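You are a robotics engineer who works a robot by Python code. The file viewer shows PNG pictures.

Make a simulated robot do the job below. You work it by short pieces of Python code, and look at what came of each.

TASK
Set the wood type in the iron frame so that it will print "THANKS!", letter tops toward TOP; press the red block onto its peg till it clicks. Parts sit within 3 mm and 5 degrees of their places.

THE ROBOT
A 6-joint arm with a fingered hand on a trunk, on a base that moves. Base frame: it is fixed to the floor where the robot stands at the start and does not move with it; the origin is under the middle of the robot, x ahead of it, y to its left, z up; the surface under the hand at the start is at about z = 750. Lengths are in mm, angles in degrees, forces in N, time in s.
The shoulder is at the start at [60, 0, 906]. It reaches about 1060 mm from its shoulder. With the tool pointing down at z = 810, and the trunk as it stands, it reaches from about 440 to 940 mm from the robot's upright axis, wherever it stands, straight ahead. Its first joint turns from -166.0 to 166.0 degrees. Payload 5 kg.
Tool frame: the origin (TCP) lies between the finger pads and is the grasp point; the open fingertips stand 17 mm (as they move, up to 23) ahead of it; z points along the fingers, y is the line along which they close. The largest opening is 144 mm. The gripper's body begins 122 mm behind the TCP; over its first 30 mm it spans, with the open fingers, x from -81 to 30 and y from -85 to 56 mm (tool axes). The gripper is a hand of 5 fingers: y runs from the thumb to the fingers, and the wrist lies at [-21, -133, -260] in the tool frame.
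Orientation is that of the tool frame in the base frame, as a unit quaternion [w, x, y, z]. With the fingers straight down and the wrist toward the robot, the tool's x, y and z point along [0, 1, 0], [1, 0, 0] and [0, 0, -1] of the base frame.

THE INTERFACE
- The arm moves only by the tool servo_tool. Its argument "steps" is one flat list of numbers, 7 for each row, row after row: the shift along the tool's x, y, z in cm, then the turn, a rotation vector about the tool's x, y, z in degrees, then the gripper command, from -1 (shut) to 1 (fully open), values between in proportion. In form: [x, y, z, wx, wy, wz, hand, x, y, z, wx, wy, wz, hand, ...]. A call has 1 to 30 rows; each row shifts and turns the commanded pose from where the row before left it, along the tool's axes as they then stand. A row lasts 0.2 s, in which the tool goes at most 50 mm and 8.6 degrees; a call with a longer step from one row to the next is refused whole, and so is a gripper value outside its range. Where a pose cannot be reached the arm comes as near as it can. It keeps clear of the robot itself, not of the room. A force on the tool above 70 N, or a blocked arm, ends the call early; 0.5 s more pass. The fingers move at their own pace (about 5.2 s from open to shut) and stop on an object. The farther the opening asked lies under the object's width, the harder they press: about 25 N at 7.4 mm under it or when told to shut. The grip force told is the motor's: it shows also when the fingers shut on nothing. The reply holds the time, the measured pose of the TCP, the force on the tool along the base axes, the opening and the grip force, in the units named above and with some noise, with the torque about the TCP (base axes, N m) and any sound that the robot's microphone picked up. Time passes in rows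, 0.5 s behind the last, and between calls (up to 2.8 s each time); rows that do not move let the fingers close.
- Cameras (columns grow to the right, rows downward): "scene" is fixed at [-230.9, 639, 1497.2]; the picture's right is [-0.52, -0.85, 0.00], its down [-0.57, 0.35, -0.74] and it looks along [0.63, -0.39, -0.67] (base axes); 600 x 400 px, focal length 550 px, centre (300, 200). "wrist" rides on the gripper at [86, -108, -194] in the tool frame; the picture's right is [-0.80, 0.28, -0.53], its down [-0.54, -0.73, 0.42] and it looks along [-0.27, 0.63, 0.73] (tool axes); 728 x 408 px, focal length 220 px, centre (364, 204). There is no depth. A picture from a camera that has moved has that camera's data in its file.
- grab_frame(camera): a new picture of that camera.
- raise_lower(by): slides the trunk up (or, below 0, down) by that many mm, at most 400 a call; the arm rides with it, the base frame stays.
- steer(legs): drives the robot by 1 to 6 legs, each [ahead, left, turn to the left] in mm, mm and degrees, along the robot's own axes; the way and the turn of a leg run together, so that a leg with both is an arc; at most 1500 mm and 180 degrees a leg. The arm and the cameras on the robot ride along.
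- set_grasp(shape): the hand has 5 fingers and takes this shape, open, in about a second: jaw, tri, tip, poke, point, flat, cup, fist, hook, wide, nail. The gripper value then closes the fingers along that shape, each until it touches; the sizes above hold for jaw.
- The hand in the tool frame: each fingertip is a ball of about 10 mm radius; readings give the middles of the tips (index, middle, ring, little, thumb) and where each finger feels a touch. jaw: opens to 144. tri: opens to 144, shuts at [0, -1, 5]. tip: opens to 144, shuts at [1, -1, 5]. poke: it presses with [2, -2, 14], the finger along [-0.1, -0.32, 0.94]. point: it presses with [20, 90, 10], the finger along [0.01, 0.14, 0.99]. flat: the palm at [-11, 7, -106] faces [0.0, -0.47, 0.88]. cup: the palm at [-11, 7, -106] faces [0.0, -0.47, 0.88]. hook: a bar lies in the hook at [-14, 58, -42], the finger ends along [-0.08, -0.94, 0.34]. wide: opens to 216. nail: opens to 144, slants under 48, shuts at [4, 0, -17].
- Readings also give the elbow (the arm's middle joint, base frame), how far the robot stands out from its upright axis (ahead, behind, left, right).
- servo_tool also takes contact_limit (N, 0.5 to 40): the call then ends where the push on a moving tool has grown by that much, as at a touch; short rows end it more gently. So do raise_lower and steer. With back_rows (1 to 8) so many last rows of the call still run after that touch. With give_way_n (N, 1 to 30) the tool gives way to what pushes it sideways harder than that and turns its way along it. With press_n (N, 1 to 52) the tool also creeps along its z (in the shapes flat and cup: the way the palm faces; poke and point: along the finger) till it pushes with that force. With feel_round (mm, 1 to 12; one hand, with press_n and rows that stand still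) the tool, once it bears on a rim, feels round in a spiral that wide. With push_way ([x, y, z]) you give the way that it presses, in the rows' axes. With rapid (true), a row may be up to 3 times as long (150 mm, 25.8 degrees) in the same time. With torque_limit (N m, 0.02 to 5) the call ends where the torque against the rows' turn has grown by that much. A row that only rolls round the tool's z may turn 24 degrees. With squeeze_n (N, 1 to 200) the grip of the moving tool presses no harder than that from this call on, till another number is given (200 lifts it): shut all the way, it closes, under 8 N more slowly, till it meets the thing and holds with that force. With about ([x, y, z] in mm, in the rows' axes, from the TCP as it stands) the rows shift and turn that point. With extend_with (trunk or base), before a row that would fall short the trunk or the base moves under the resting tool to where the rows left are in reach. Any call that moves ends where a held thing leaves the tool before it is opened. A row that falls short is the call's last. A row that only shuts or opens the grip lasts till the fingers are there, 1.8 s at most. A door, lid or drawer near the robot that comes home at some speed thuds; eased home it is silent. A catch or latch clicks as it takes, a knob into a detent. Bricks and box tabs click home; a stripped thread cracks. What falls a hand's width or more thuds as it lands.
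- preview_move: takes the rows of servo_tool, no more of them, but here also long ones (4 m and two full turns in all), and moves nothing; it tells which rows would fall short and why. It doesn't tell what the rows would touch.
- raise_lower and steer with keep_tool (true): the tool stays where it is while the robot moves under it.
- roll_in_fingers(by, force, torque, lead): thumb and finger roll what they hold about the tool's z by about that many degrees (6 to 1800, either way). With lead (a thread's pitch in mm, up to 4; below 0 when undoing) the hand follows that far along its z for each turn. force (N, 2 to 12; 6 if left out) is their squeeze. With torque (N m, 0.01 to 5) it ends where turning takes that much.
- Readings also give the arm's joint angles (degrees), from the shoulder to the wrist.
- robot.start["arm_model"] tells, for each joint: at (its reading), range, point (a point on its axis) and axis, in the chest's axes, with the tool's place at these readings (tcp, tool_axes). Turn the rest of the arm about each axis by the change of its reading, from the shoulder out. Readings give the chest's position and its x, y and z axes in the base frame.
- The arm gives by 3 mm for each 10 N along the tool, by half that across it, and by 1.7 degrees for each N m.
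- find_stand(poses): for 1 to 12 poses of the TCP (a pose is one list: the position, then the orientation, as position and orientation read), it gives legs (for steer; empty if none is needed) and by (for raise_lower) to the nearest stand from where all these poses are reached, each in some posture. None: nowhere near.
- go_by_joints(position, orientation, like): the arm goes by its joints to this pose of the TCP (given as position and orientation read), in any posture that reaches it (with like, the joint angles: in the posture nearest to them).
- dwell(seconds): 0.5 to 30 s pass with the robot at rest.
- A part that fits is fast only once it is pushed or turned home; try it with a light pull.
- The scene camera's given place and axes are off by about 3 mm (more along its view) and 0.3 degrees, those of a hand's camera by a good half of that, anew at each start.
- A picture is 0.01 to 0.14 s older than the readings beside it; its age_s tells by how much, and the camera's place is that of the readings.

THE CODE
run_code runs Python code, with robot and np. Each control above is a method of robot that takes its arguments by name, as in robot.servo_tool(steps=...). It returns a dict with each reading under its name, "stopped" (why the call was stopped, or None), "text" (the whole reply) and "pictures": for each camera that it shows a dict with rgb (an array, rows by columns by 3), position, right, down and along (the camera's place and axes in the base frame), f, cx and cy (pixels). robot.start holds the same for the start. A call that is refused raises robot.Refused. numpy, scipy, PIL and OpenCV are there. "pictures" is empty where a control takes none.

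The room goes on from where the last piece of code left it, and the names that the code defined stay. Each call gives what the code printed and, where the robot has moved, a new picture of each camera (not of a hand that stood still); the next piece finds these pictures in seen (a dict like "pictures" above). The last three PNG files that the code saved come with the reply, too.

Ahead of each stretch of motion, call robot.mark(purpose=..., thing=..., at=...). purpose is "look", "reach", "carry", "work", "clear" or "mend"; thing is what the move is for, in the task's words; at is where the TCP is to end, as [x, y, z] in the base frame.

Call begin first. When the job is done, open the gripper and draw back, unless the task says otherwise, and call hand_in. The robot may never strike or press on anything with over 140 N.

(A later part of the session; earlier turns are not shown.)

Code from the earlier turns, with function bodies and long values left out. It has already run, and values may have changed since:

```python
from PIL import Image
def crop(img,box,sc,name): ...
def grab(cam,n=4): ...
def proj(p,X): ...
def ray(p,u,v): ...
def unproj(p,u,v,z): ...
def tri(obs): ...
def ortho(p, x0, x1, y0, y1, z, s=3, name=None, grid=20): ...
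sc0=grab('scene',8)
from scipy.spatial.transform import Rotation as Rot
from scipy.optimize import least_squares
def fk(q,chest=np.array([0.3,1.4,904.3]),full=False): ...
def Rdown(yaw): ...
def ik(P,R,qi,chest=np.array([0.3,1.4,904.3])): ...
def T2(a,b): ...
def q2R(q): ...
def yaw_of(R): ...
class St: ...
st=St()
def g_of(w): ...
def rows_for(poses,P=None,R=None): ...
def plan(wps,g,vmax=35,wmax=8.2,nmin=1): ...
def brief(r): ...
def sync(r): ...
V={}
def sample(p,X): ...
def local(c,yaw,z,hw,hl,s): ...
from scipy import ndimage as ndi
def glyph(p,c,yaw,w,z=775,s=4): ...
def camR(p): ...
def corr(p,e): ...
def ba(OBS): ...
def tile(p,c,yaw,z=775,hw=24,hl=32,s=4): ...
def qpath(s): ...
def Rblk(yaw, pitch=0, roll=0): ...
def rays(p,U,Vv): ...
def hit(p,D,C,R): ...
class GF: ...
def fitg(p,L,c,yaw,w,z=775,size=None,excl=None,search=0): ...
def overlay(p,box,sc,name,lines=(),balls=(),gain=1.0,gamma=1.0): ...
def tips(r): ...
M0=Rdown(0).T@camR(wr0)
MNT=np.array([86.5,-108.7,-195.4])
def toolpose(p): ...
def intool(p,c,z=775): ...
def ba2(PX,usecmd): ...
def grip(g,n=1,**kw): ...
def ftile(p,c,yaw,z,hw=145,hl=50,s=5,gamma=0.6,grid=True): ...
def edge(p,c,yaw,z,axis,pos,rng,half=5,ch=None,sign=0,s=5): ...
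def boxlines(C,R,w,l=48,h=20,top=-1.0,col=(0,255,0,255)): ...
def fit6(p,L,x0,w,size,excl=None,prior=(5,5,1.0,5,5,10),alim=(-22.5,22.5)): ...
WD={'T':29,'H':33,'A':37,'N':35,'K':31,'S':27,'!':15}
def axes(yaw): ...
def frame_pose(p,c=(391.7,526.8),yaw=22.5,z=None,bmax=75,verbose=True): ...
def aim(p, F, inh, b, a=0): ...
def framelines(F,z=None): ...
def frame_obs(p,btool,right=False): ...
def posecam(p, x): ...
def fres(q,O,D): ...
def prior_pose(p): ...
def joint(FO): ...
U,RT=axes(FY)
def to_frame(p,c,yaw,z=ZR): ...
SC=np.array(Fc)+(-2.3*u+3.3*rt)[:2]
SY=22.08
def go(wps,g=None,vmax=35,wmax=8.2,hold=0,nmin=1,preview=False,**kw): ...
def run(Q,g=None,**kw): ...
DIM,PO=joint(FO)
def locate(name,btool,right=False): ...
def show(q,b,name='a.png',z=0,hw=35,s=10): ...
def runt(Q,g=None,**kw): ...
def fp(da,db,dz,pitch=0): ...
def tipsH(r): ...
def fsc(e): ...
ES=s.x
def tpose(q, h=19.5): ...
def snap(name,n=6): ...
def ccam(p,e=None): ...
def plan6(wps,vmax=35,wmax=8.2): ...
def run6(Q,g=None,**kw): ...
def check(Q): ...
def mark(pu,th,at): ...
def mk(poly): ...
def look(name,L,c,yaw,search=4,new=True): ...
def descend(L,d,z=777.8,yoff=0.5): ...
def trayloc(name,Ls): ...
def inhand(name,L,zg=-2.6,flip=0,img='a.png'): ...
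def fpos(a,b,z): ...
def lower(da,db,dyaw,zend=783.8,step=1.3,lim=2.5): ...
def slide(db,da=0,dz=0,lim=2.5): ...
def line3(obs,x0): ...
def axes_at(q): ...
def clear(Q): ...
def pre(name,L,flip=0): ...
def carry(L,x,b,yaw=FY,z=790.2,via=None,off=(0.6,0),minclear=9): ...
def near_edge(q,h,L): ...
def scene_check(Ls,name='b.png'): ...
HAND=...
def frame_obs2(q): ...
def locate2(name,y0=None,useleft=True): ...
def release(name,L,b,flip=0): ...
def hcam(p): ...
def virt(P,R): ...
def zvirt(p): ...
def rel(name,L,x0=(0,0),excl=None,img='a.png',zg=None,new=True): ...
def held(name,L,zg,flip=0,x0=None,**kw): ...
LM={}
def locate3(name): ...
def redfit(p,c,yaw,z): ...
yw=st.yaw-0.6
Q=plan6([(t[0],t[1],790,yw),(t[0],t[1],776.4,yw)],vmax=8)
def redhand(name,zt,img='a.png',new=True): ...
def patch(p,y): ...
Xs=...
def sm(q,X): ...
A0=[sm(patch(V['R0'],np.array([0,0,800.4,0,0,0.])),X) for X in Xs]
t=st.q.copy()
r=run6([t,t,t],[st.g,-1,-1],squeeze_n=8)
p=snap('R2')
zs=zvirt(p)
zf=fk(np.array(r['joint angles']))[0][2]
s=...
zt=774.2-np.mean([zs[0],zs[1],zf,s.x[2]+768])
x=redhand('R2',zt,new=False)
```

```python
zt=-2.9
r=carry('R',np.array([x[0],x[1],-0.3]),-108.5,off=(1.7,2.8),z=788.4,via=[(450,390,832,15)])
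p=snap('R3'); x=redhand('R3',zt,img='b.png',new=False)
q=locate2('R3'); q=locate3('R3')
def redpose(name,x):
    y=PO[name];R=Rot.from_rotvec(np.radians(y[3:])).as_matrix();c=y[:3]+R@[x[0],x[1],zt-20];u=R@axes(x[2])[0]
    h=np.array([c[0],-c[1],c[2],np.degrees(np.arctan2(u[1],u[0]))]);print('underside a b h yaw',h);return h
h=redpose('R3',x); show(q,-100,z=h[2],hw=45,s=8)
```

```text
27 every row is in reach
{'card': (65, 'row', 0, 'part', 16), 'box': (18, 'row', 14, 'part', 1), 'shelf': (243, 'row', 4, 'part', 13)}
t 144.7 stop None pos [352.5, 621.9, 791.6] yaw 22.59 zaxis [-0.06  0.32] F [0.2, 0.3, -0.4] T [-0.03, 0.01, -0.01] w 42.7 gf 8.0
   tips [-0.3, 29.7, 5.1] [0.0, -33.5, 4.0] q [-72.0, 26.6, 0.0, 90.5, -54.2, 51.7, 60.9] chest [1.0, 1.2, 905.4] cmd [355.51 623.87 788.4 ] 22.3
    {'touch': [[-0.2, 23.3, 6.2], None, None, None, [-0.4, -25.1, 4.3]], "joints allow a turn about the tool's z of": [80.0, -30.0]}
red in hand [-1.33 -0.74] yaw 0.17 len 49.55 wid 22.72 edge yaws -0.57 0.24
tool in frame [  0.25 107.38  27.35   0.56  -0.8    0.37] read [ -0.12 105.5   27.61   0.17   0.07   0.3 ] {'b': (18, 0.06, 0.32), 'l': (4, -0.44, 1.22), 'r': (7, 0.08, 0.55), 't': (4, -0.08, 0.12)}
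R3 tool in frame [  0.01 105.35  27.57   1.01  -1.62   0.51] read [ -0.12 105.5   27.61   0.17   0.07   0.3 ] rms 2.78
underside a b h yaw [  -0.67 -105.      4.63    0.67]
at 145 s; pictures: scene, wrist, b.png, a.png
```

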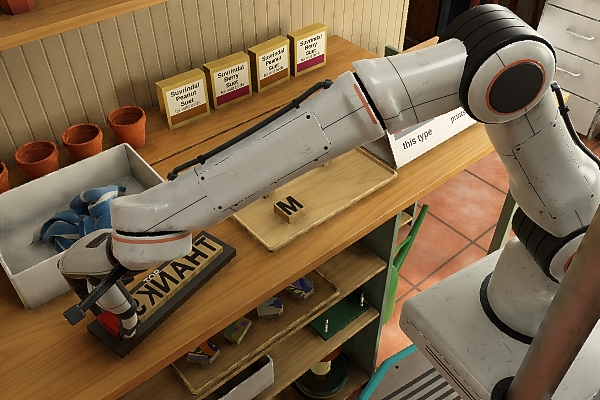

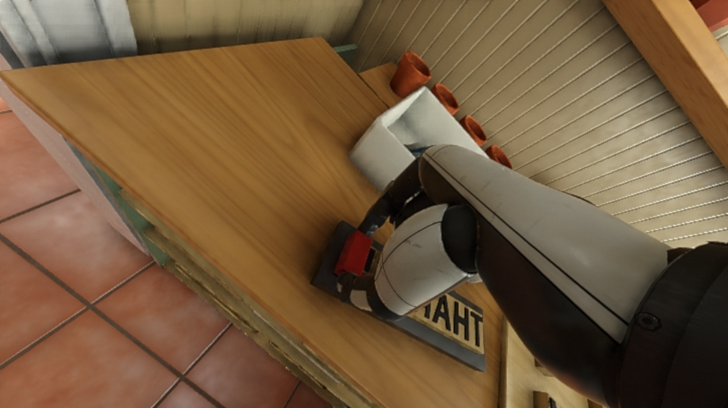

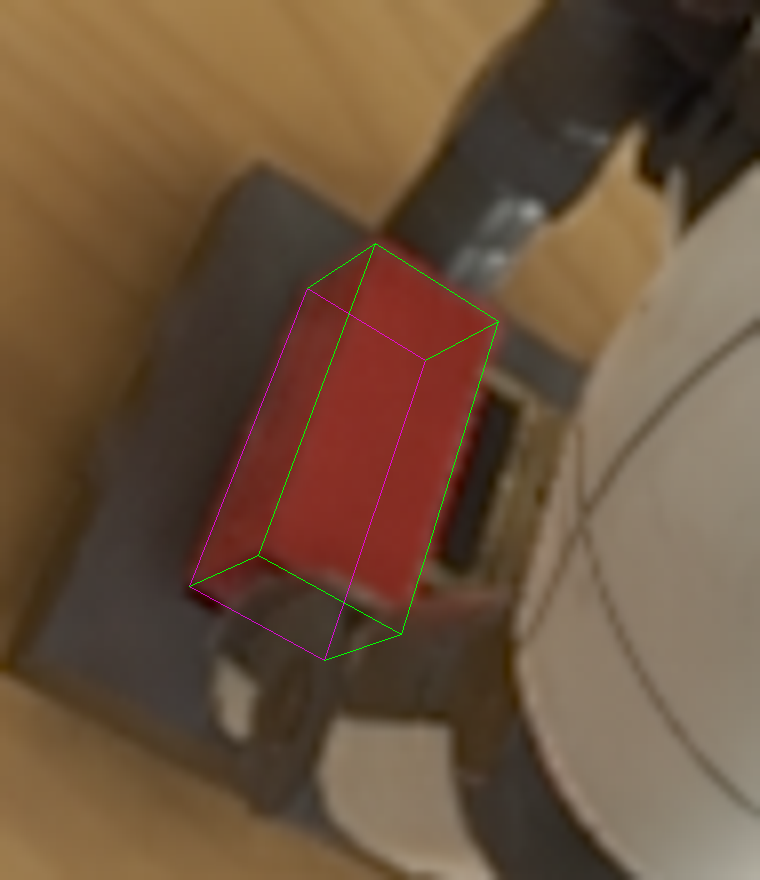

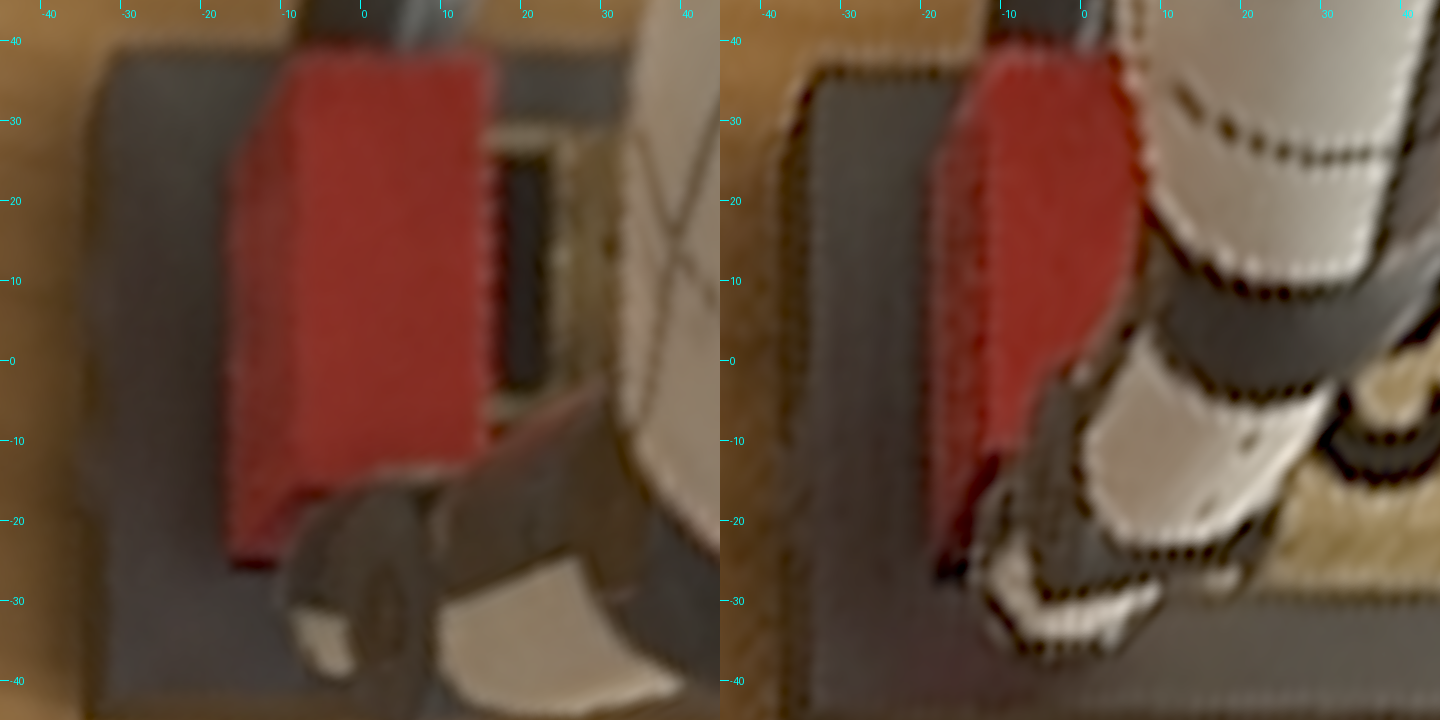

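```python
def locate4(name):
    p=V[name];pr=prior_pose(p);y=pr[0]+[0,2.6,0.5,0.15,0,0.15];y[3:5]=0.6*y[3:5]+0.4*(pr[1][3:5]+[0.25,0]);pr=y.copy()
    for it in range(3):
        q=posecam(p,y);O=[o for o in frame_obs2(q) if o[0]!='l']
        O.append(('t',proj(q,np.array([edge(q,(0,0),0,0,'a',40.85,(-130,-120),ch=[1,0,-1],sign=1,half=3),125,0]))))
        G=[(LM[L][0],proj(q,np.r_[fitg(q,L,LM[L][0],0,WD[L]-1,z=11,size=LM[L][1],excl=HAND,search=4 if it==0 else 0)[0][:2],11])) for L in LM]
        def f(y):
            q=posecam(p,y)
            return np.r_[fres(q,[o for o in O if o[0] in 'tb'],DIM),0.3*fres(q,[o for o in O if o[0]=='r'],DIM),np.ravel([(unproj(q,*uv,11)[:2]-c)/0.3 for c,uv in G]),(y-pr)/[2,1.5,0.9,.15,.15,.4]]
        s=least_squares(f,y,loss='soft_l1');y=s.x
    PO[name]=y;print(name,'tool in frame',y,'read',prior_pose(p)[0],'rms %.2f'%np.std(s.fun));return posecam(p,y)
def rededges(q,h):
    s1=grab('scene',8);qs=to_frame(s1,SC,SY);ch=[1,-1,0]
    for nm,c in [('wrist',q),('scene',qs)]:
        l=[edge(c,(0,0),0,h[2],'b',h[1]-11,(a,a+14),ch=ch,sign=1,half=3) for a in (-20,7)]
        print(nm,'left face %.2f yaw %.2f'%(np.mean(l),np.degrees((l[0]-l[1])/27)),'near edge a %.2f'%(24.1+edge(c,(0,0),0,h[2],'a',h[0]-24,(h[1]-10,h[1]-6),ch=[1,0,0],sign=1,half=2.5)))
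q=locate4('R3'); h=redpose('R3',np.array([-0.9,-0.4,-0.2])); rededges(q,h); show(q,-100,z=h[2],hw=45,s=8)
```

```text
R3 tool in frame [ -0.18 109.84  27.71   0.28  -0.04   0.45] read [ -0.12 105.5   27.61   0.17   0.07   0.3 ] rms 2.06
underside a b h yaw [  -1.06 -109.54    4.81    0.24]
wrist left face -120.50 yaw 0.25 near edge a -1.06
scene left face -118.96 yaw 0.08 near edge a -0.68
at 145 s; pictures: a.png
```

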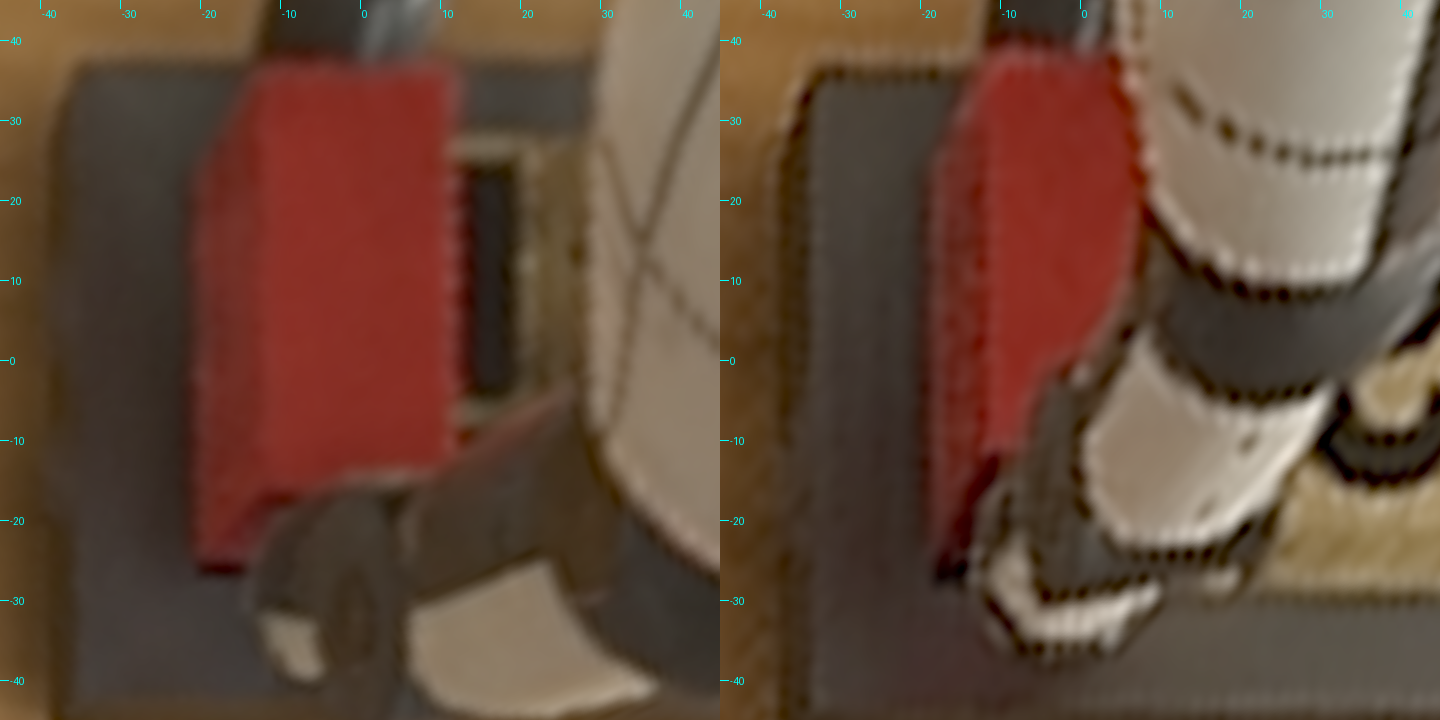

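```python
t=st.q.copy(); Q=[np.r_[t[:3]+f*(1.15*U+3.4*RT)+[0,0,-dz],t[3]-0.15*f,0,0] for f,dz in [(0.45,0.6),(0.85,1.4),(1,2.2),(1,2.9)]]
mark("carry","red block",fpos(0,-104.8,784))
r=run6(Q,contact_limit=2.5)
p=snap('R4'); x=redhand('R4',zt,img='b.png',new=False)
q=locate4('R4'); h=redpose('R4',np.array([-0.9,-0.4,-0.2])); rededges(q,h); show(q,-100,z=h[2],hw=45,s=8)
```

```text
t 145.7 stop None pos [355.9, 619.1, 788.5] yaw 22.43 zaxis [-0.19  0.13] F [0.3, -0.3, -0.2] T [0.02, 0.01, 0.03] w 42.7 gf 8.2
   tips [-0.3, 29.7, 5.1] [0.0, -33.5, 4.0] q [-71.6, 26.5, 0.0, 91.0, -54.2, 51.0, 61.2] chest [1.0, 1.2, 905.4] cmd [357.87 621.16 785.5 ] 22.15
    {'touch': [[-0.2, 22.9, 5.9], None, None, None, [0.2, -24.6, 4.0]], "joints allow a turn about the tool's z of": [80.0, -30.0]}
red in hand [-0.89 -0.14] yaw 0.54 len 48.70 wid 23.78 edge yaws -0.37 -0.97
R4 tool in frame [  2.23 105.4   24.61   0.2   -0.28   0.32] read [  1.   100.61  22.29   0.19   0.12   0.25] rms 1.57
underside a b h yaw [   1.44 -105.07    1.7     0.12]
wrist left face -116.22 yaw 0.02 near edge a 1.33
scene left face -114.83 yaw 0.20 near edge a 1.41
at 146 s; pictures: scene, wrist, b.png, a.png
```

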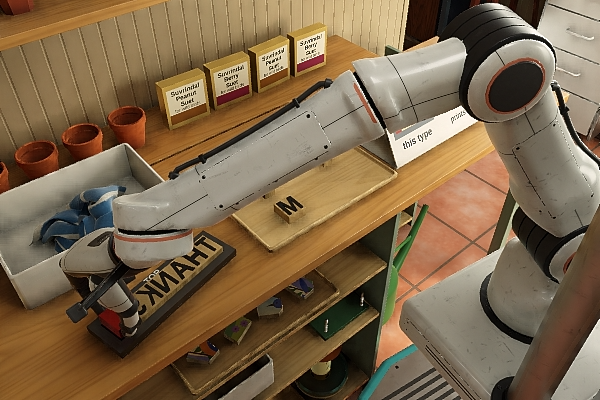

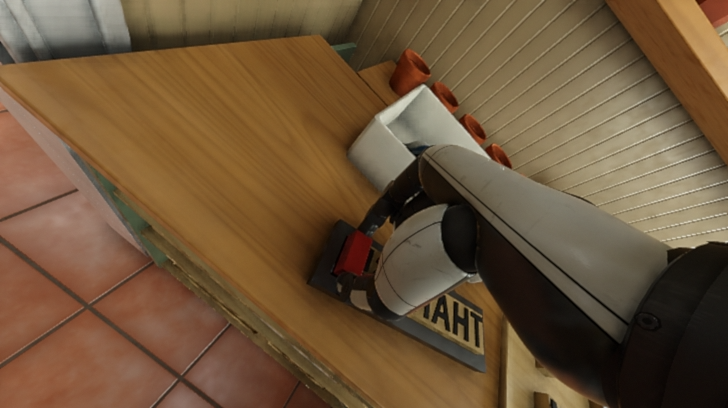

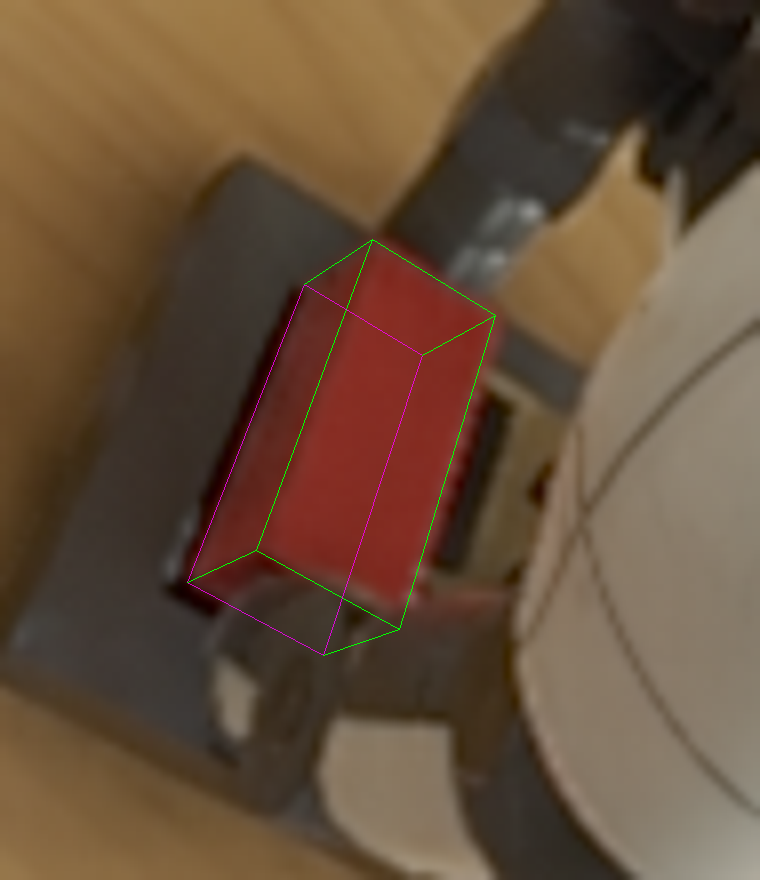

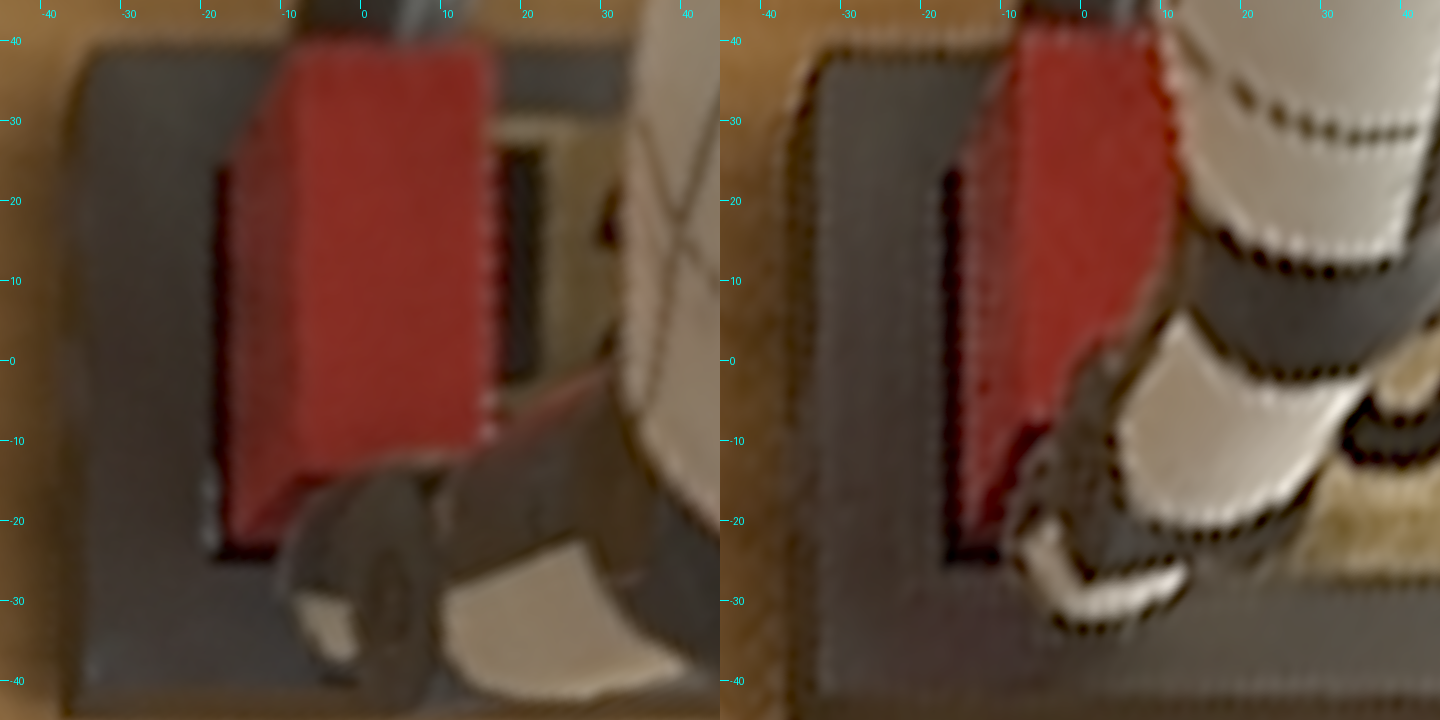

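```python
t=st.q.copy(); t[:3]+=-0.8*U-0.5*RT
r=run6([np.r_[t[:2],t[2]-dz,t[3:]] for dz in (0.1,0.5,1.3,2.3,3.3,4.3)],contact_limit=2.5)
p=snap('R5'); x=redhand('R5',zt,img='b.png',new=False)
q=locate4('R5'); h=redpose('R5',np.array([-0.9,-0.4,-0.2])); rededges(q,h); show(q,-100,z=0,hw=45,s=8)
```

```text
t 147.3 stop None pos [355.0, 619.3, 783.5] yaw 22.59 zaxis [0.03 0.25] F [-1.0, -1.6, 0.0] T [-0.01, 0.02, -0.02] w 42.7 gf 7.8
   tips [-0.3, 29.7, 5.1] [0.0, -33.5, 4.0] q [-71.7, 26.8, 0.0, 91.2, -54.4, 50.6, 61.9] chest [1.0, 1.2, 905.4] cmd [356.94 621.32 781.2 ] 22.15
    {'touch': [[0.3, 23.1, 6.6], None, None, None, [0.2, -25.7, 3.5]], "joints allow a turn about the tool's z of": [80.0, -30.0]}
red in hand [-1.31 -0.47] yaw -0.42 len 49.45 wid 23.31 edge yaws -0.40 -0.27
R5 tool in frame [  1.52 106.55  20.31   0.17  -0.19   0.34] read [  2.13 103.3   19.     0.28  -0.01   0.33] rms 3.08
underside a b h yaw [   0.7  -106.21   -2.59    0.14]
wrist left face -117.11 yaw -0.07 near edge a 0.90
scene left face -115.98 yaw 0.08 near edge a 2.70
at 147 s; pictures: scene, wrist, b.png, a.png
```

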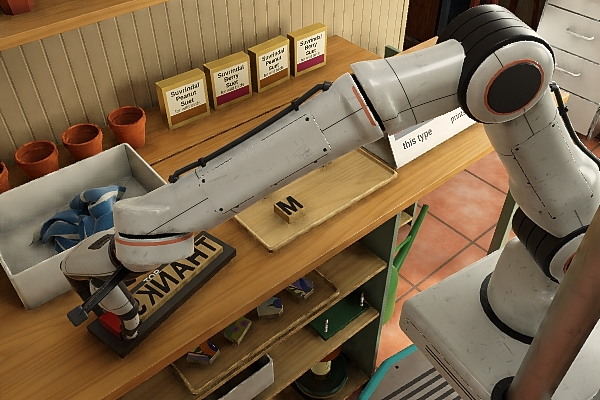

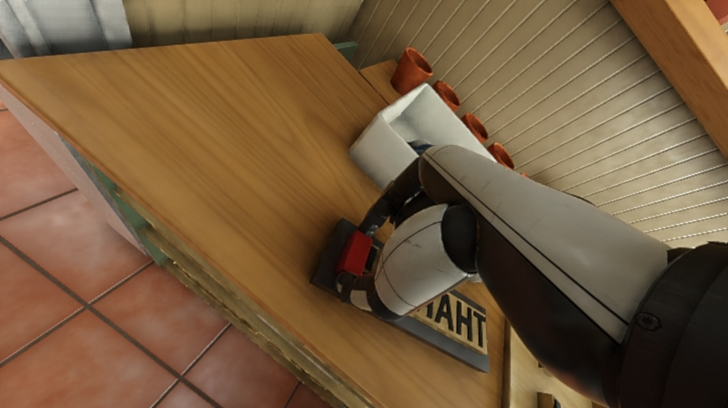

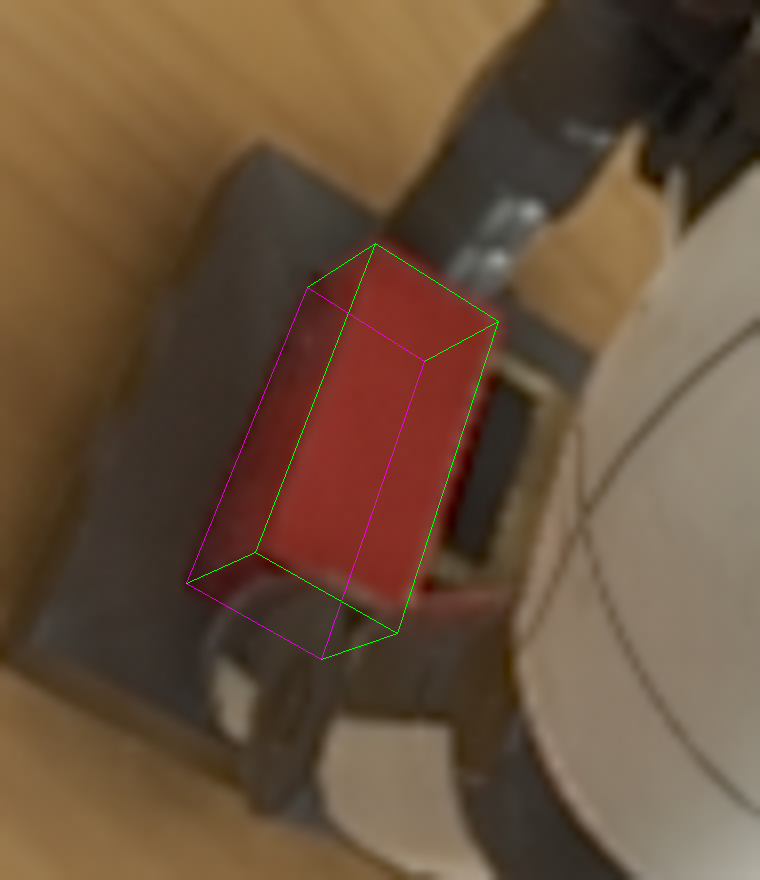

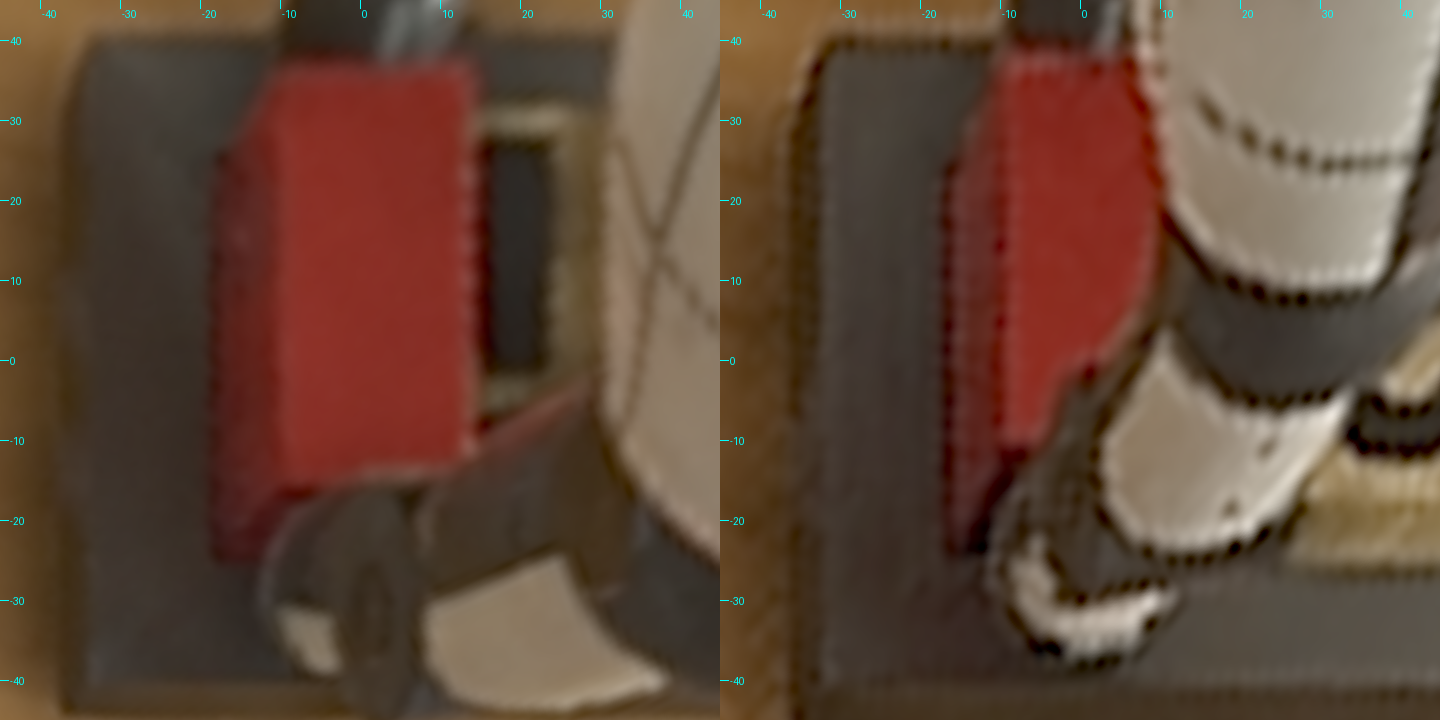

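```python
mark("clear","red block",st.P); r=grip(g_of(54))
p=snap('R6'); q=locate4('R6'); show(q,-100,name='c.png',z=10,hw=45,s=8)
mark("reach","red block",fpos(0,-104.8,800))
r=run6(plan6([(st.q[0],st.q[1],806,st.yaw)],vmax=12))
r=robot.set_grasp(shape='poke'); st.last=r; print(r['text'])
p=snap('R7'); q=locate4('R7'); show(q,-100,z=10,hw=45,s=8)
```

```text
t 148.8 stop None pos [355.3, 619.2, 783.7] yaw 22.59 zaxis [0.03 0.25] F [-0.1, -0.4, -0.5] T [-0.01, -0.01, 0.0] w 53.6 gf 0.1
   tips [-0.4, 36.8, 6.5] [-0.2, -37.9, 3.8] q [-71.6, 26.8, 0.0, 91.2, -54.4, 50.6, 61.9] chest [1.0, 1.2, 905.4] cmd [356.94 621.32 781.2 ] 22.15
    {'mean force': [-0.33, 0.01, -0.18], "joints allow a turn about the tool's z of": [80.0, -30.0]}
R6 tool in frame [  1.83 106.18  19.98   0.25  -0.13   0.34] read [  2.47 103.16  19.07   0.3   -0.01   0.31] rms 3.32
t 150.0 stop None pos [356.4, 618.1, 808.2] yaw 22.59 zaxis [-0.03  0.16] F [0.2, -0.4, -0.1] T [0.03, -0.03, 0.02] w 53.6 gf 0.0
   tips [-0.4, 36.8, 6.5] [-0.2, -37.9, 3.8] q [-71.6, 25.3, 0.0, 89.8, -53.2, 53.2, 58.3] chest [1.0, 1.1, 905.4] cmd [356.94 621.32 806.  ] 22.15
    {"joints allow a turn about the tool's z of": [70.0, -30.0]}
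time: 151.6
position: [356.2, 620.3, 809.7]
orientation: [-0.002, 0.555, 0.832, 0.001]
force: [-0.3, -0.4, 0.8]
torque: [-0.01, 0.0, 0.03]
width: 0.0
grasp_force: 0.1
shape: poke
fingertips: [[2.7, 3.2, 4.6], [-13.1, -4.7, -60.1], [-35.9, -10.1, -74.8], [-54.9, -13.3, -80.3], [14.5, -0.6, -52.0]]
joint angles: [-71.7, 25.3, 0.0, 89.7, -53.3, 53.4, 58.2]
elbow: [118.6, 176.9, 1208.1]
trunk travel left (down, up): [-315.0, 275.0]
robot x, y, heading: [-2.0, -0.1, 0.0]
stands out: [426.0, 319.0, 671.0, 319.0]
chest position: [1.0, 1.1, 905.4]
chest axes: [[1.0, 0.0, -0.0002], [0.0, 1.0, -0.002], [0.0002, 0.002, 1.0]]
R7 tool in frame [  1.38 105.75  45.87   0.19  -0.11   0.39] read [  1.84 101.79  44.37   0.07   0.06   0.27] rms 0.73
at 152 s; pictures: scene, wrist, c.png, a.png
```

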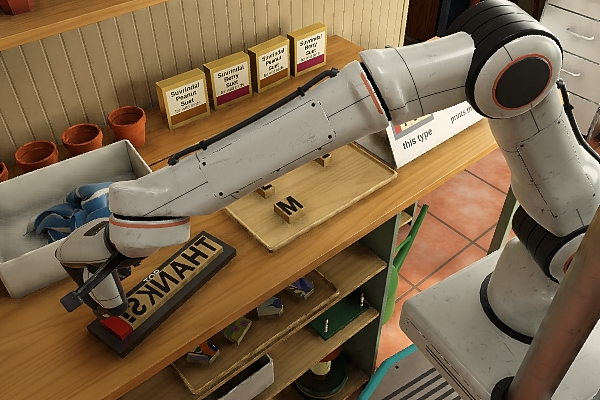

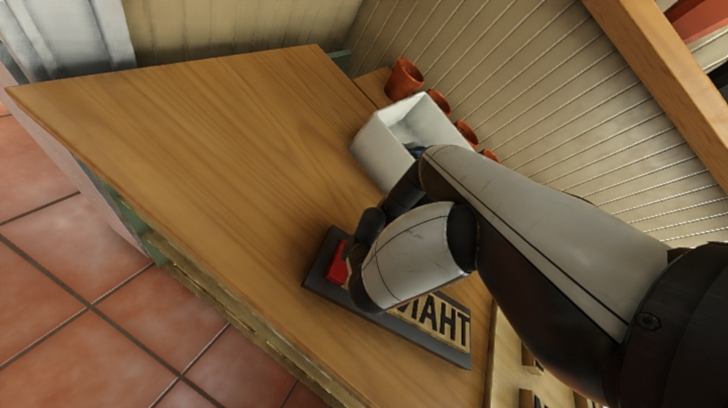

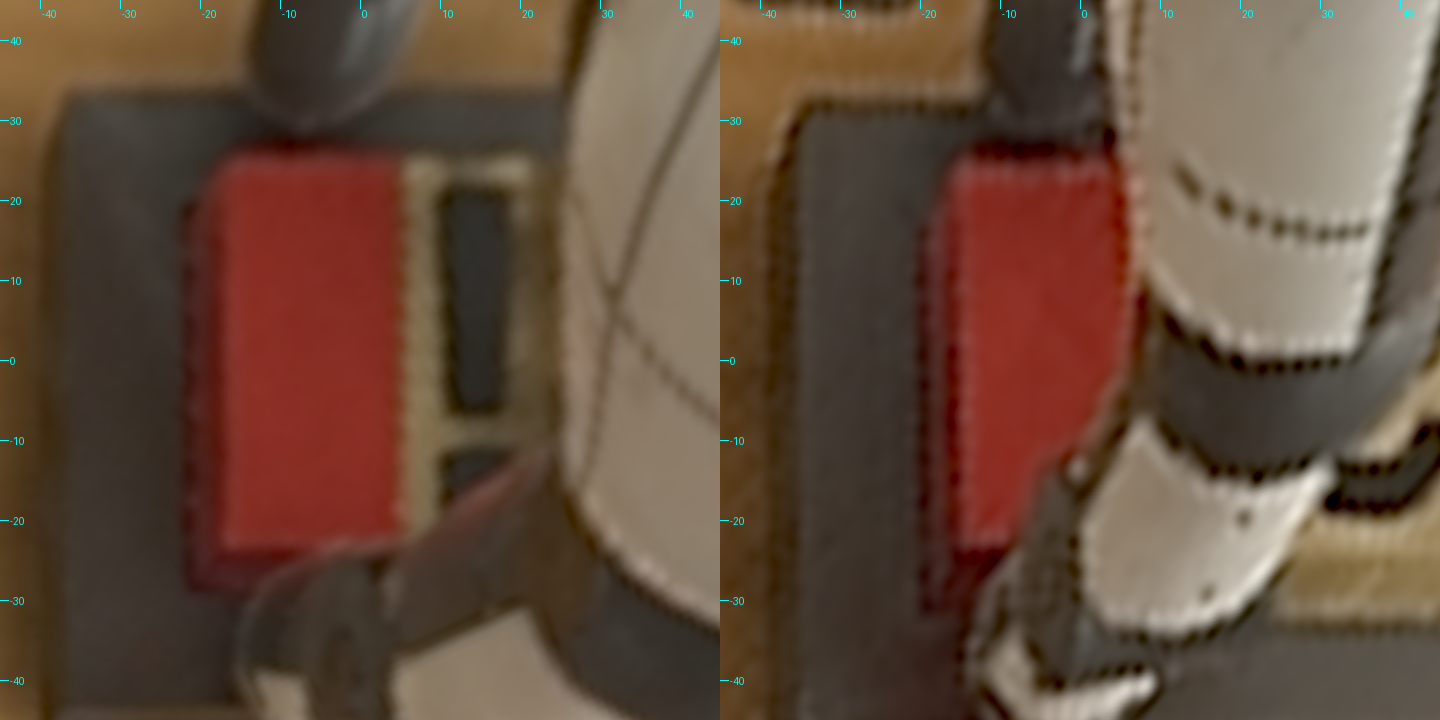

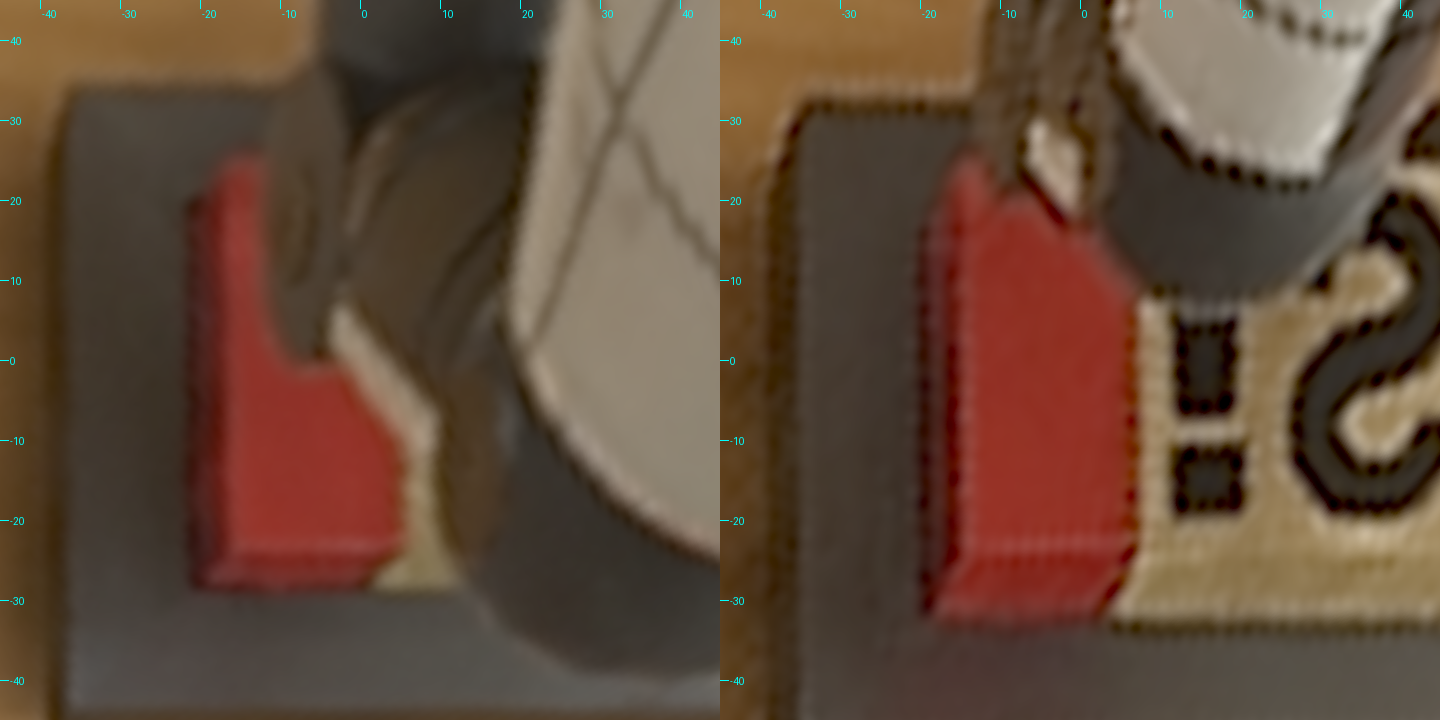

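```python
s2=grab('scene',8)
a=overlay(sc0,(0,100,220,330),3.4,None); b=overlay(s2,(0,100,220,330),3.4,None)
Image.fromarray(np.hstack([np.array(a),np.array(b)])).save('a.png')
Image.fromarray(np.hstack([np.array(overlay(V[v],(300,40,520,260),2.4,None)) for v in ['R3','R6','R7']])).save('b.png')
Image.fromarray(np.vstack([np.array(ortho(corr(v,ES),420,600,400,800,752,2.5)) for v in (sc0,s2)])).save('c.png')
```

```text
at 152 s; pictures: a.png, b.png, c.png
```

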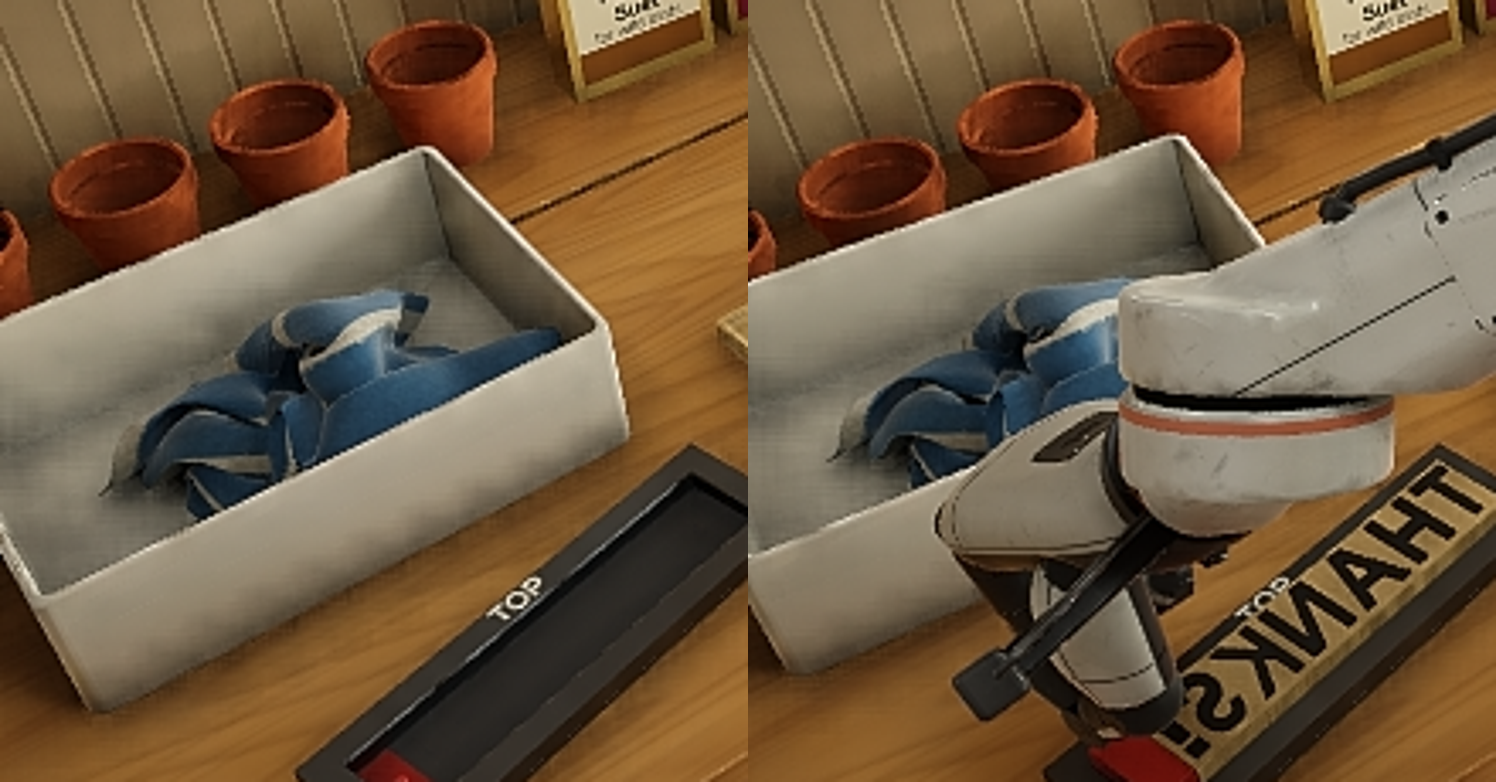

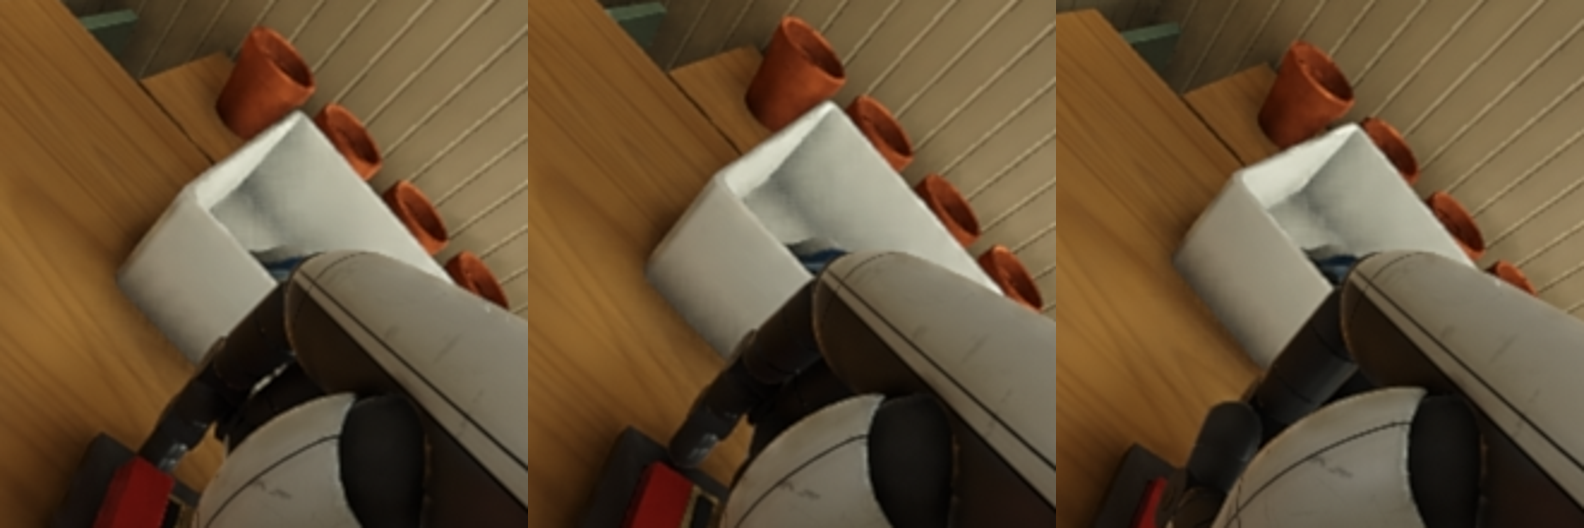

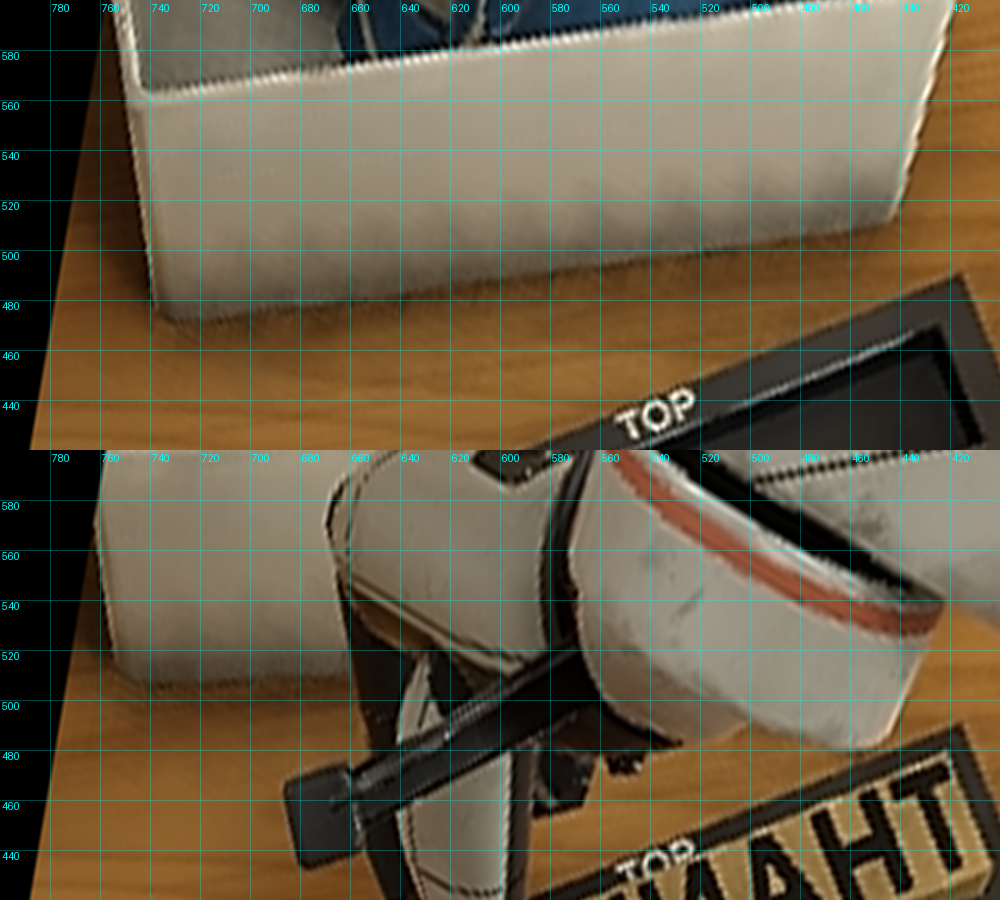

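```python
st.g=1.0
t=st.q[:3]-1.8*U+1.6*RT
mark("work","red block",fpos(0,-103,790))
r=run6(plan6([(t[0],t[1],794,st.yaw)],vmax=6))
r=robot.servo_tool(steps=[0,0,0,0,0,0,1.0]*8,press_n=20,push_way=[0,0,1]); st.last=r; print(r['text'])
p=snap('R8'); s2=grab('scene',8); overlay(s2,(60,260,170,370),9,'a.png',gamma=0.6)
```

```text
t 152.8 stop None pos [354.4, 619.0, 797.3] yaw 22.59 zaxis [-0.13  0.22] F [0.6, 0.3, -0.6] T [0.01, -0.01, 0.05] w 0.0 gf 0.0
   tips [3.3, 0.6, 4.7] [8.7, -3.6, -58.8] q [-71.7, 25.7, 0.0, 91.0, -53.9, 51.9, 60.2] chest [1.0, 1.2, 905.4] cmd [355.88 619.16 794.  ] 22.15
    {"joints allow a turn about the tool's z of": [80.0, -30.0]}
time: 154.9
position: [356.7, 618.3, 790.8]
orientation: [-0.002, 0.556, 0.831, 0.007]
force: [2.6, -6.6, 19.9]
mean force: [3.23, -4.01, 15.19]
torque: [0.03, -0.04, -0.01]
width: 0.0
grasp_force: 0.1
shape: poke
fingertips: [[2.9, 0.6, 4.0], [-13.1, -5.2, -67.2], [-34.9, -10.1, -78.2], [-51.6, -12.2, -87.5], [8.7, -3.6, -58.8]]
touch: [[6.8, 2.8, 16.5], -, -, -, -]
joint angles: [-71.7, 26.1, 0.0, 91.6, -54.9, 50.5, 62.3]
elbow: [122.1, 179.0, 1207.6]
joints allow a turn about the tool's z of: [80.0, -30.0]
trunk travel left (down, up): [-315.0, 275.0]
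robot x, y, heading: [-2.0, -0.1, 0.0]
stands out: [426.0, 319.0, 668.0, 319.0]
chest position: [-0.3, -0.3, 905.8]
chest axes: [[1.0, 0.0, 0.0001], [0.0, 1.0, -0.0007], [-0.0001, 0.0007, 1.0]]
heard: snap
at 155 s; pictures: scene, wrist, a.png
```

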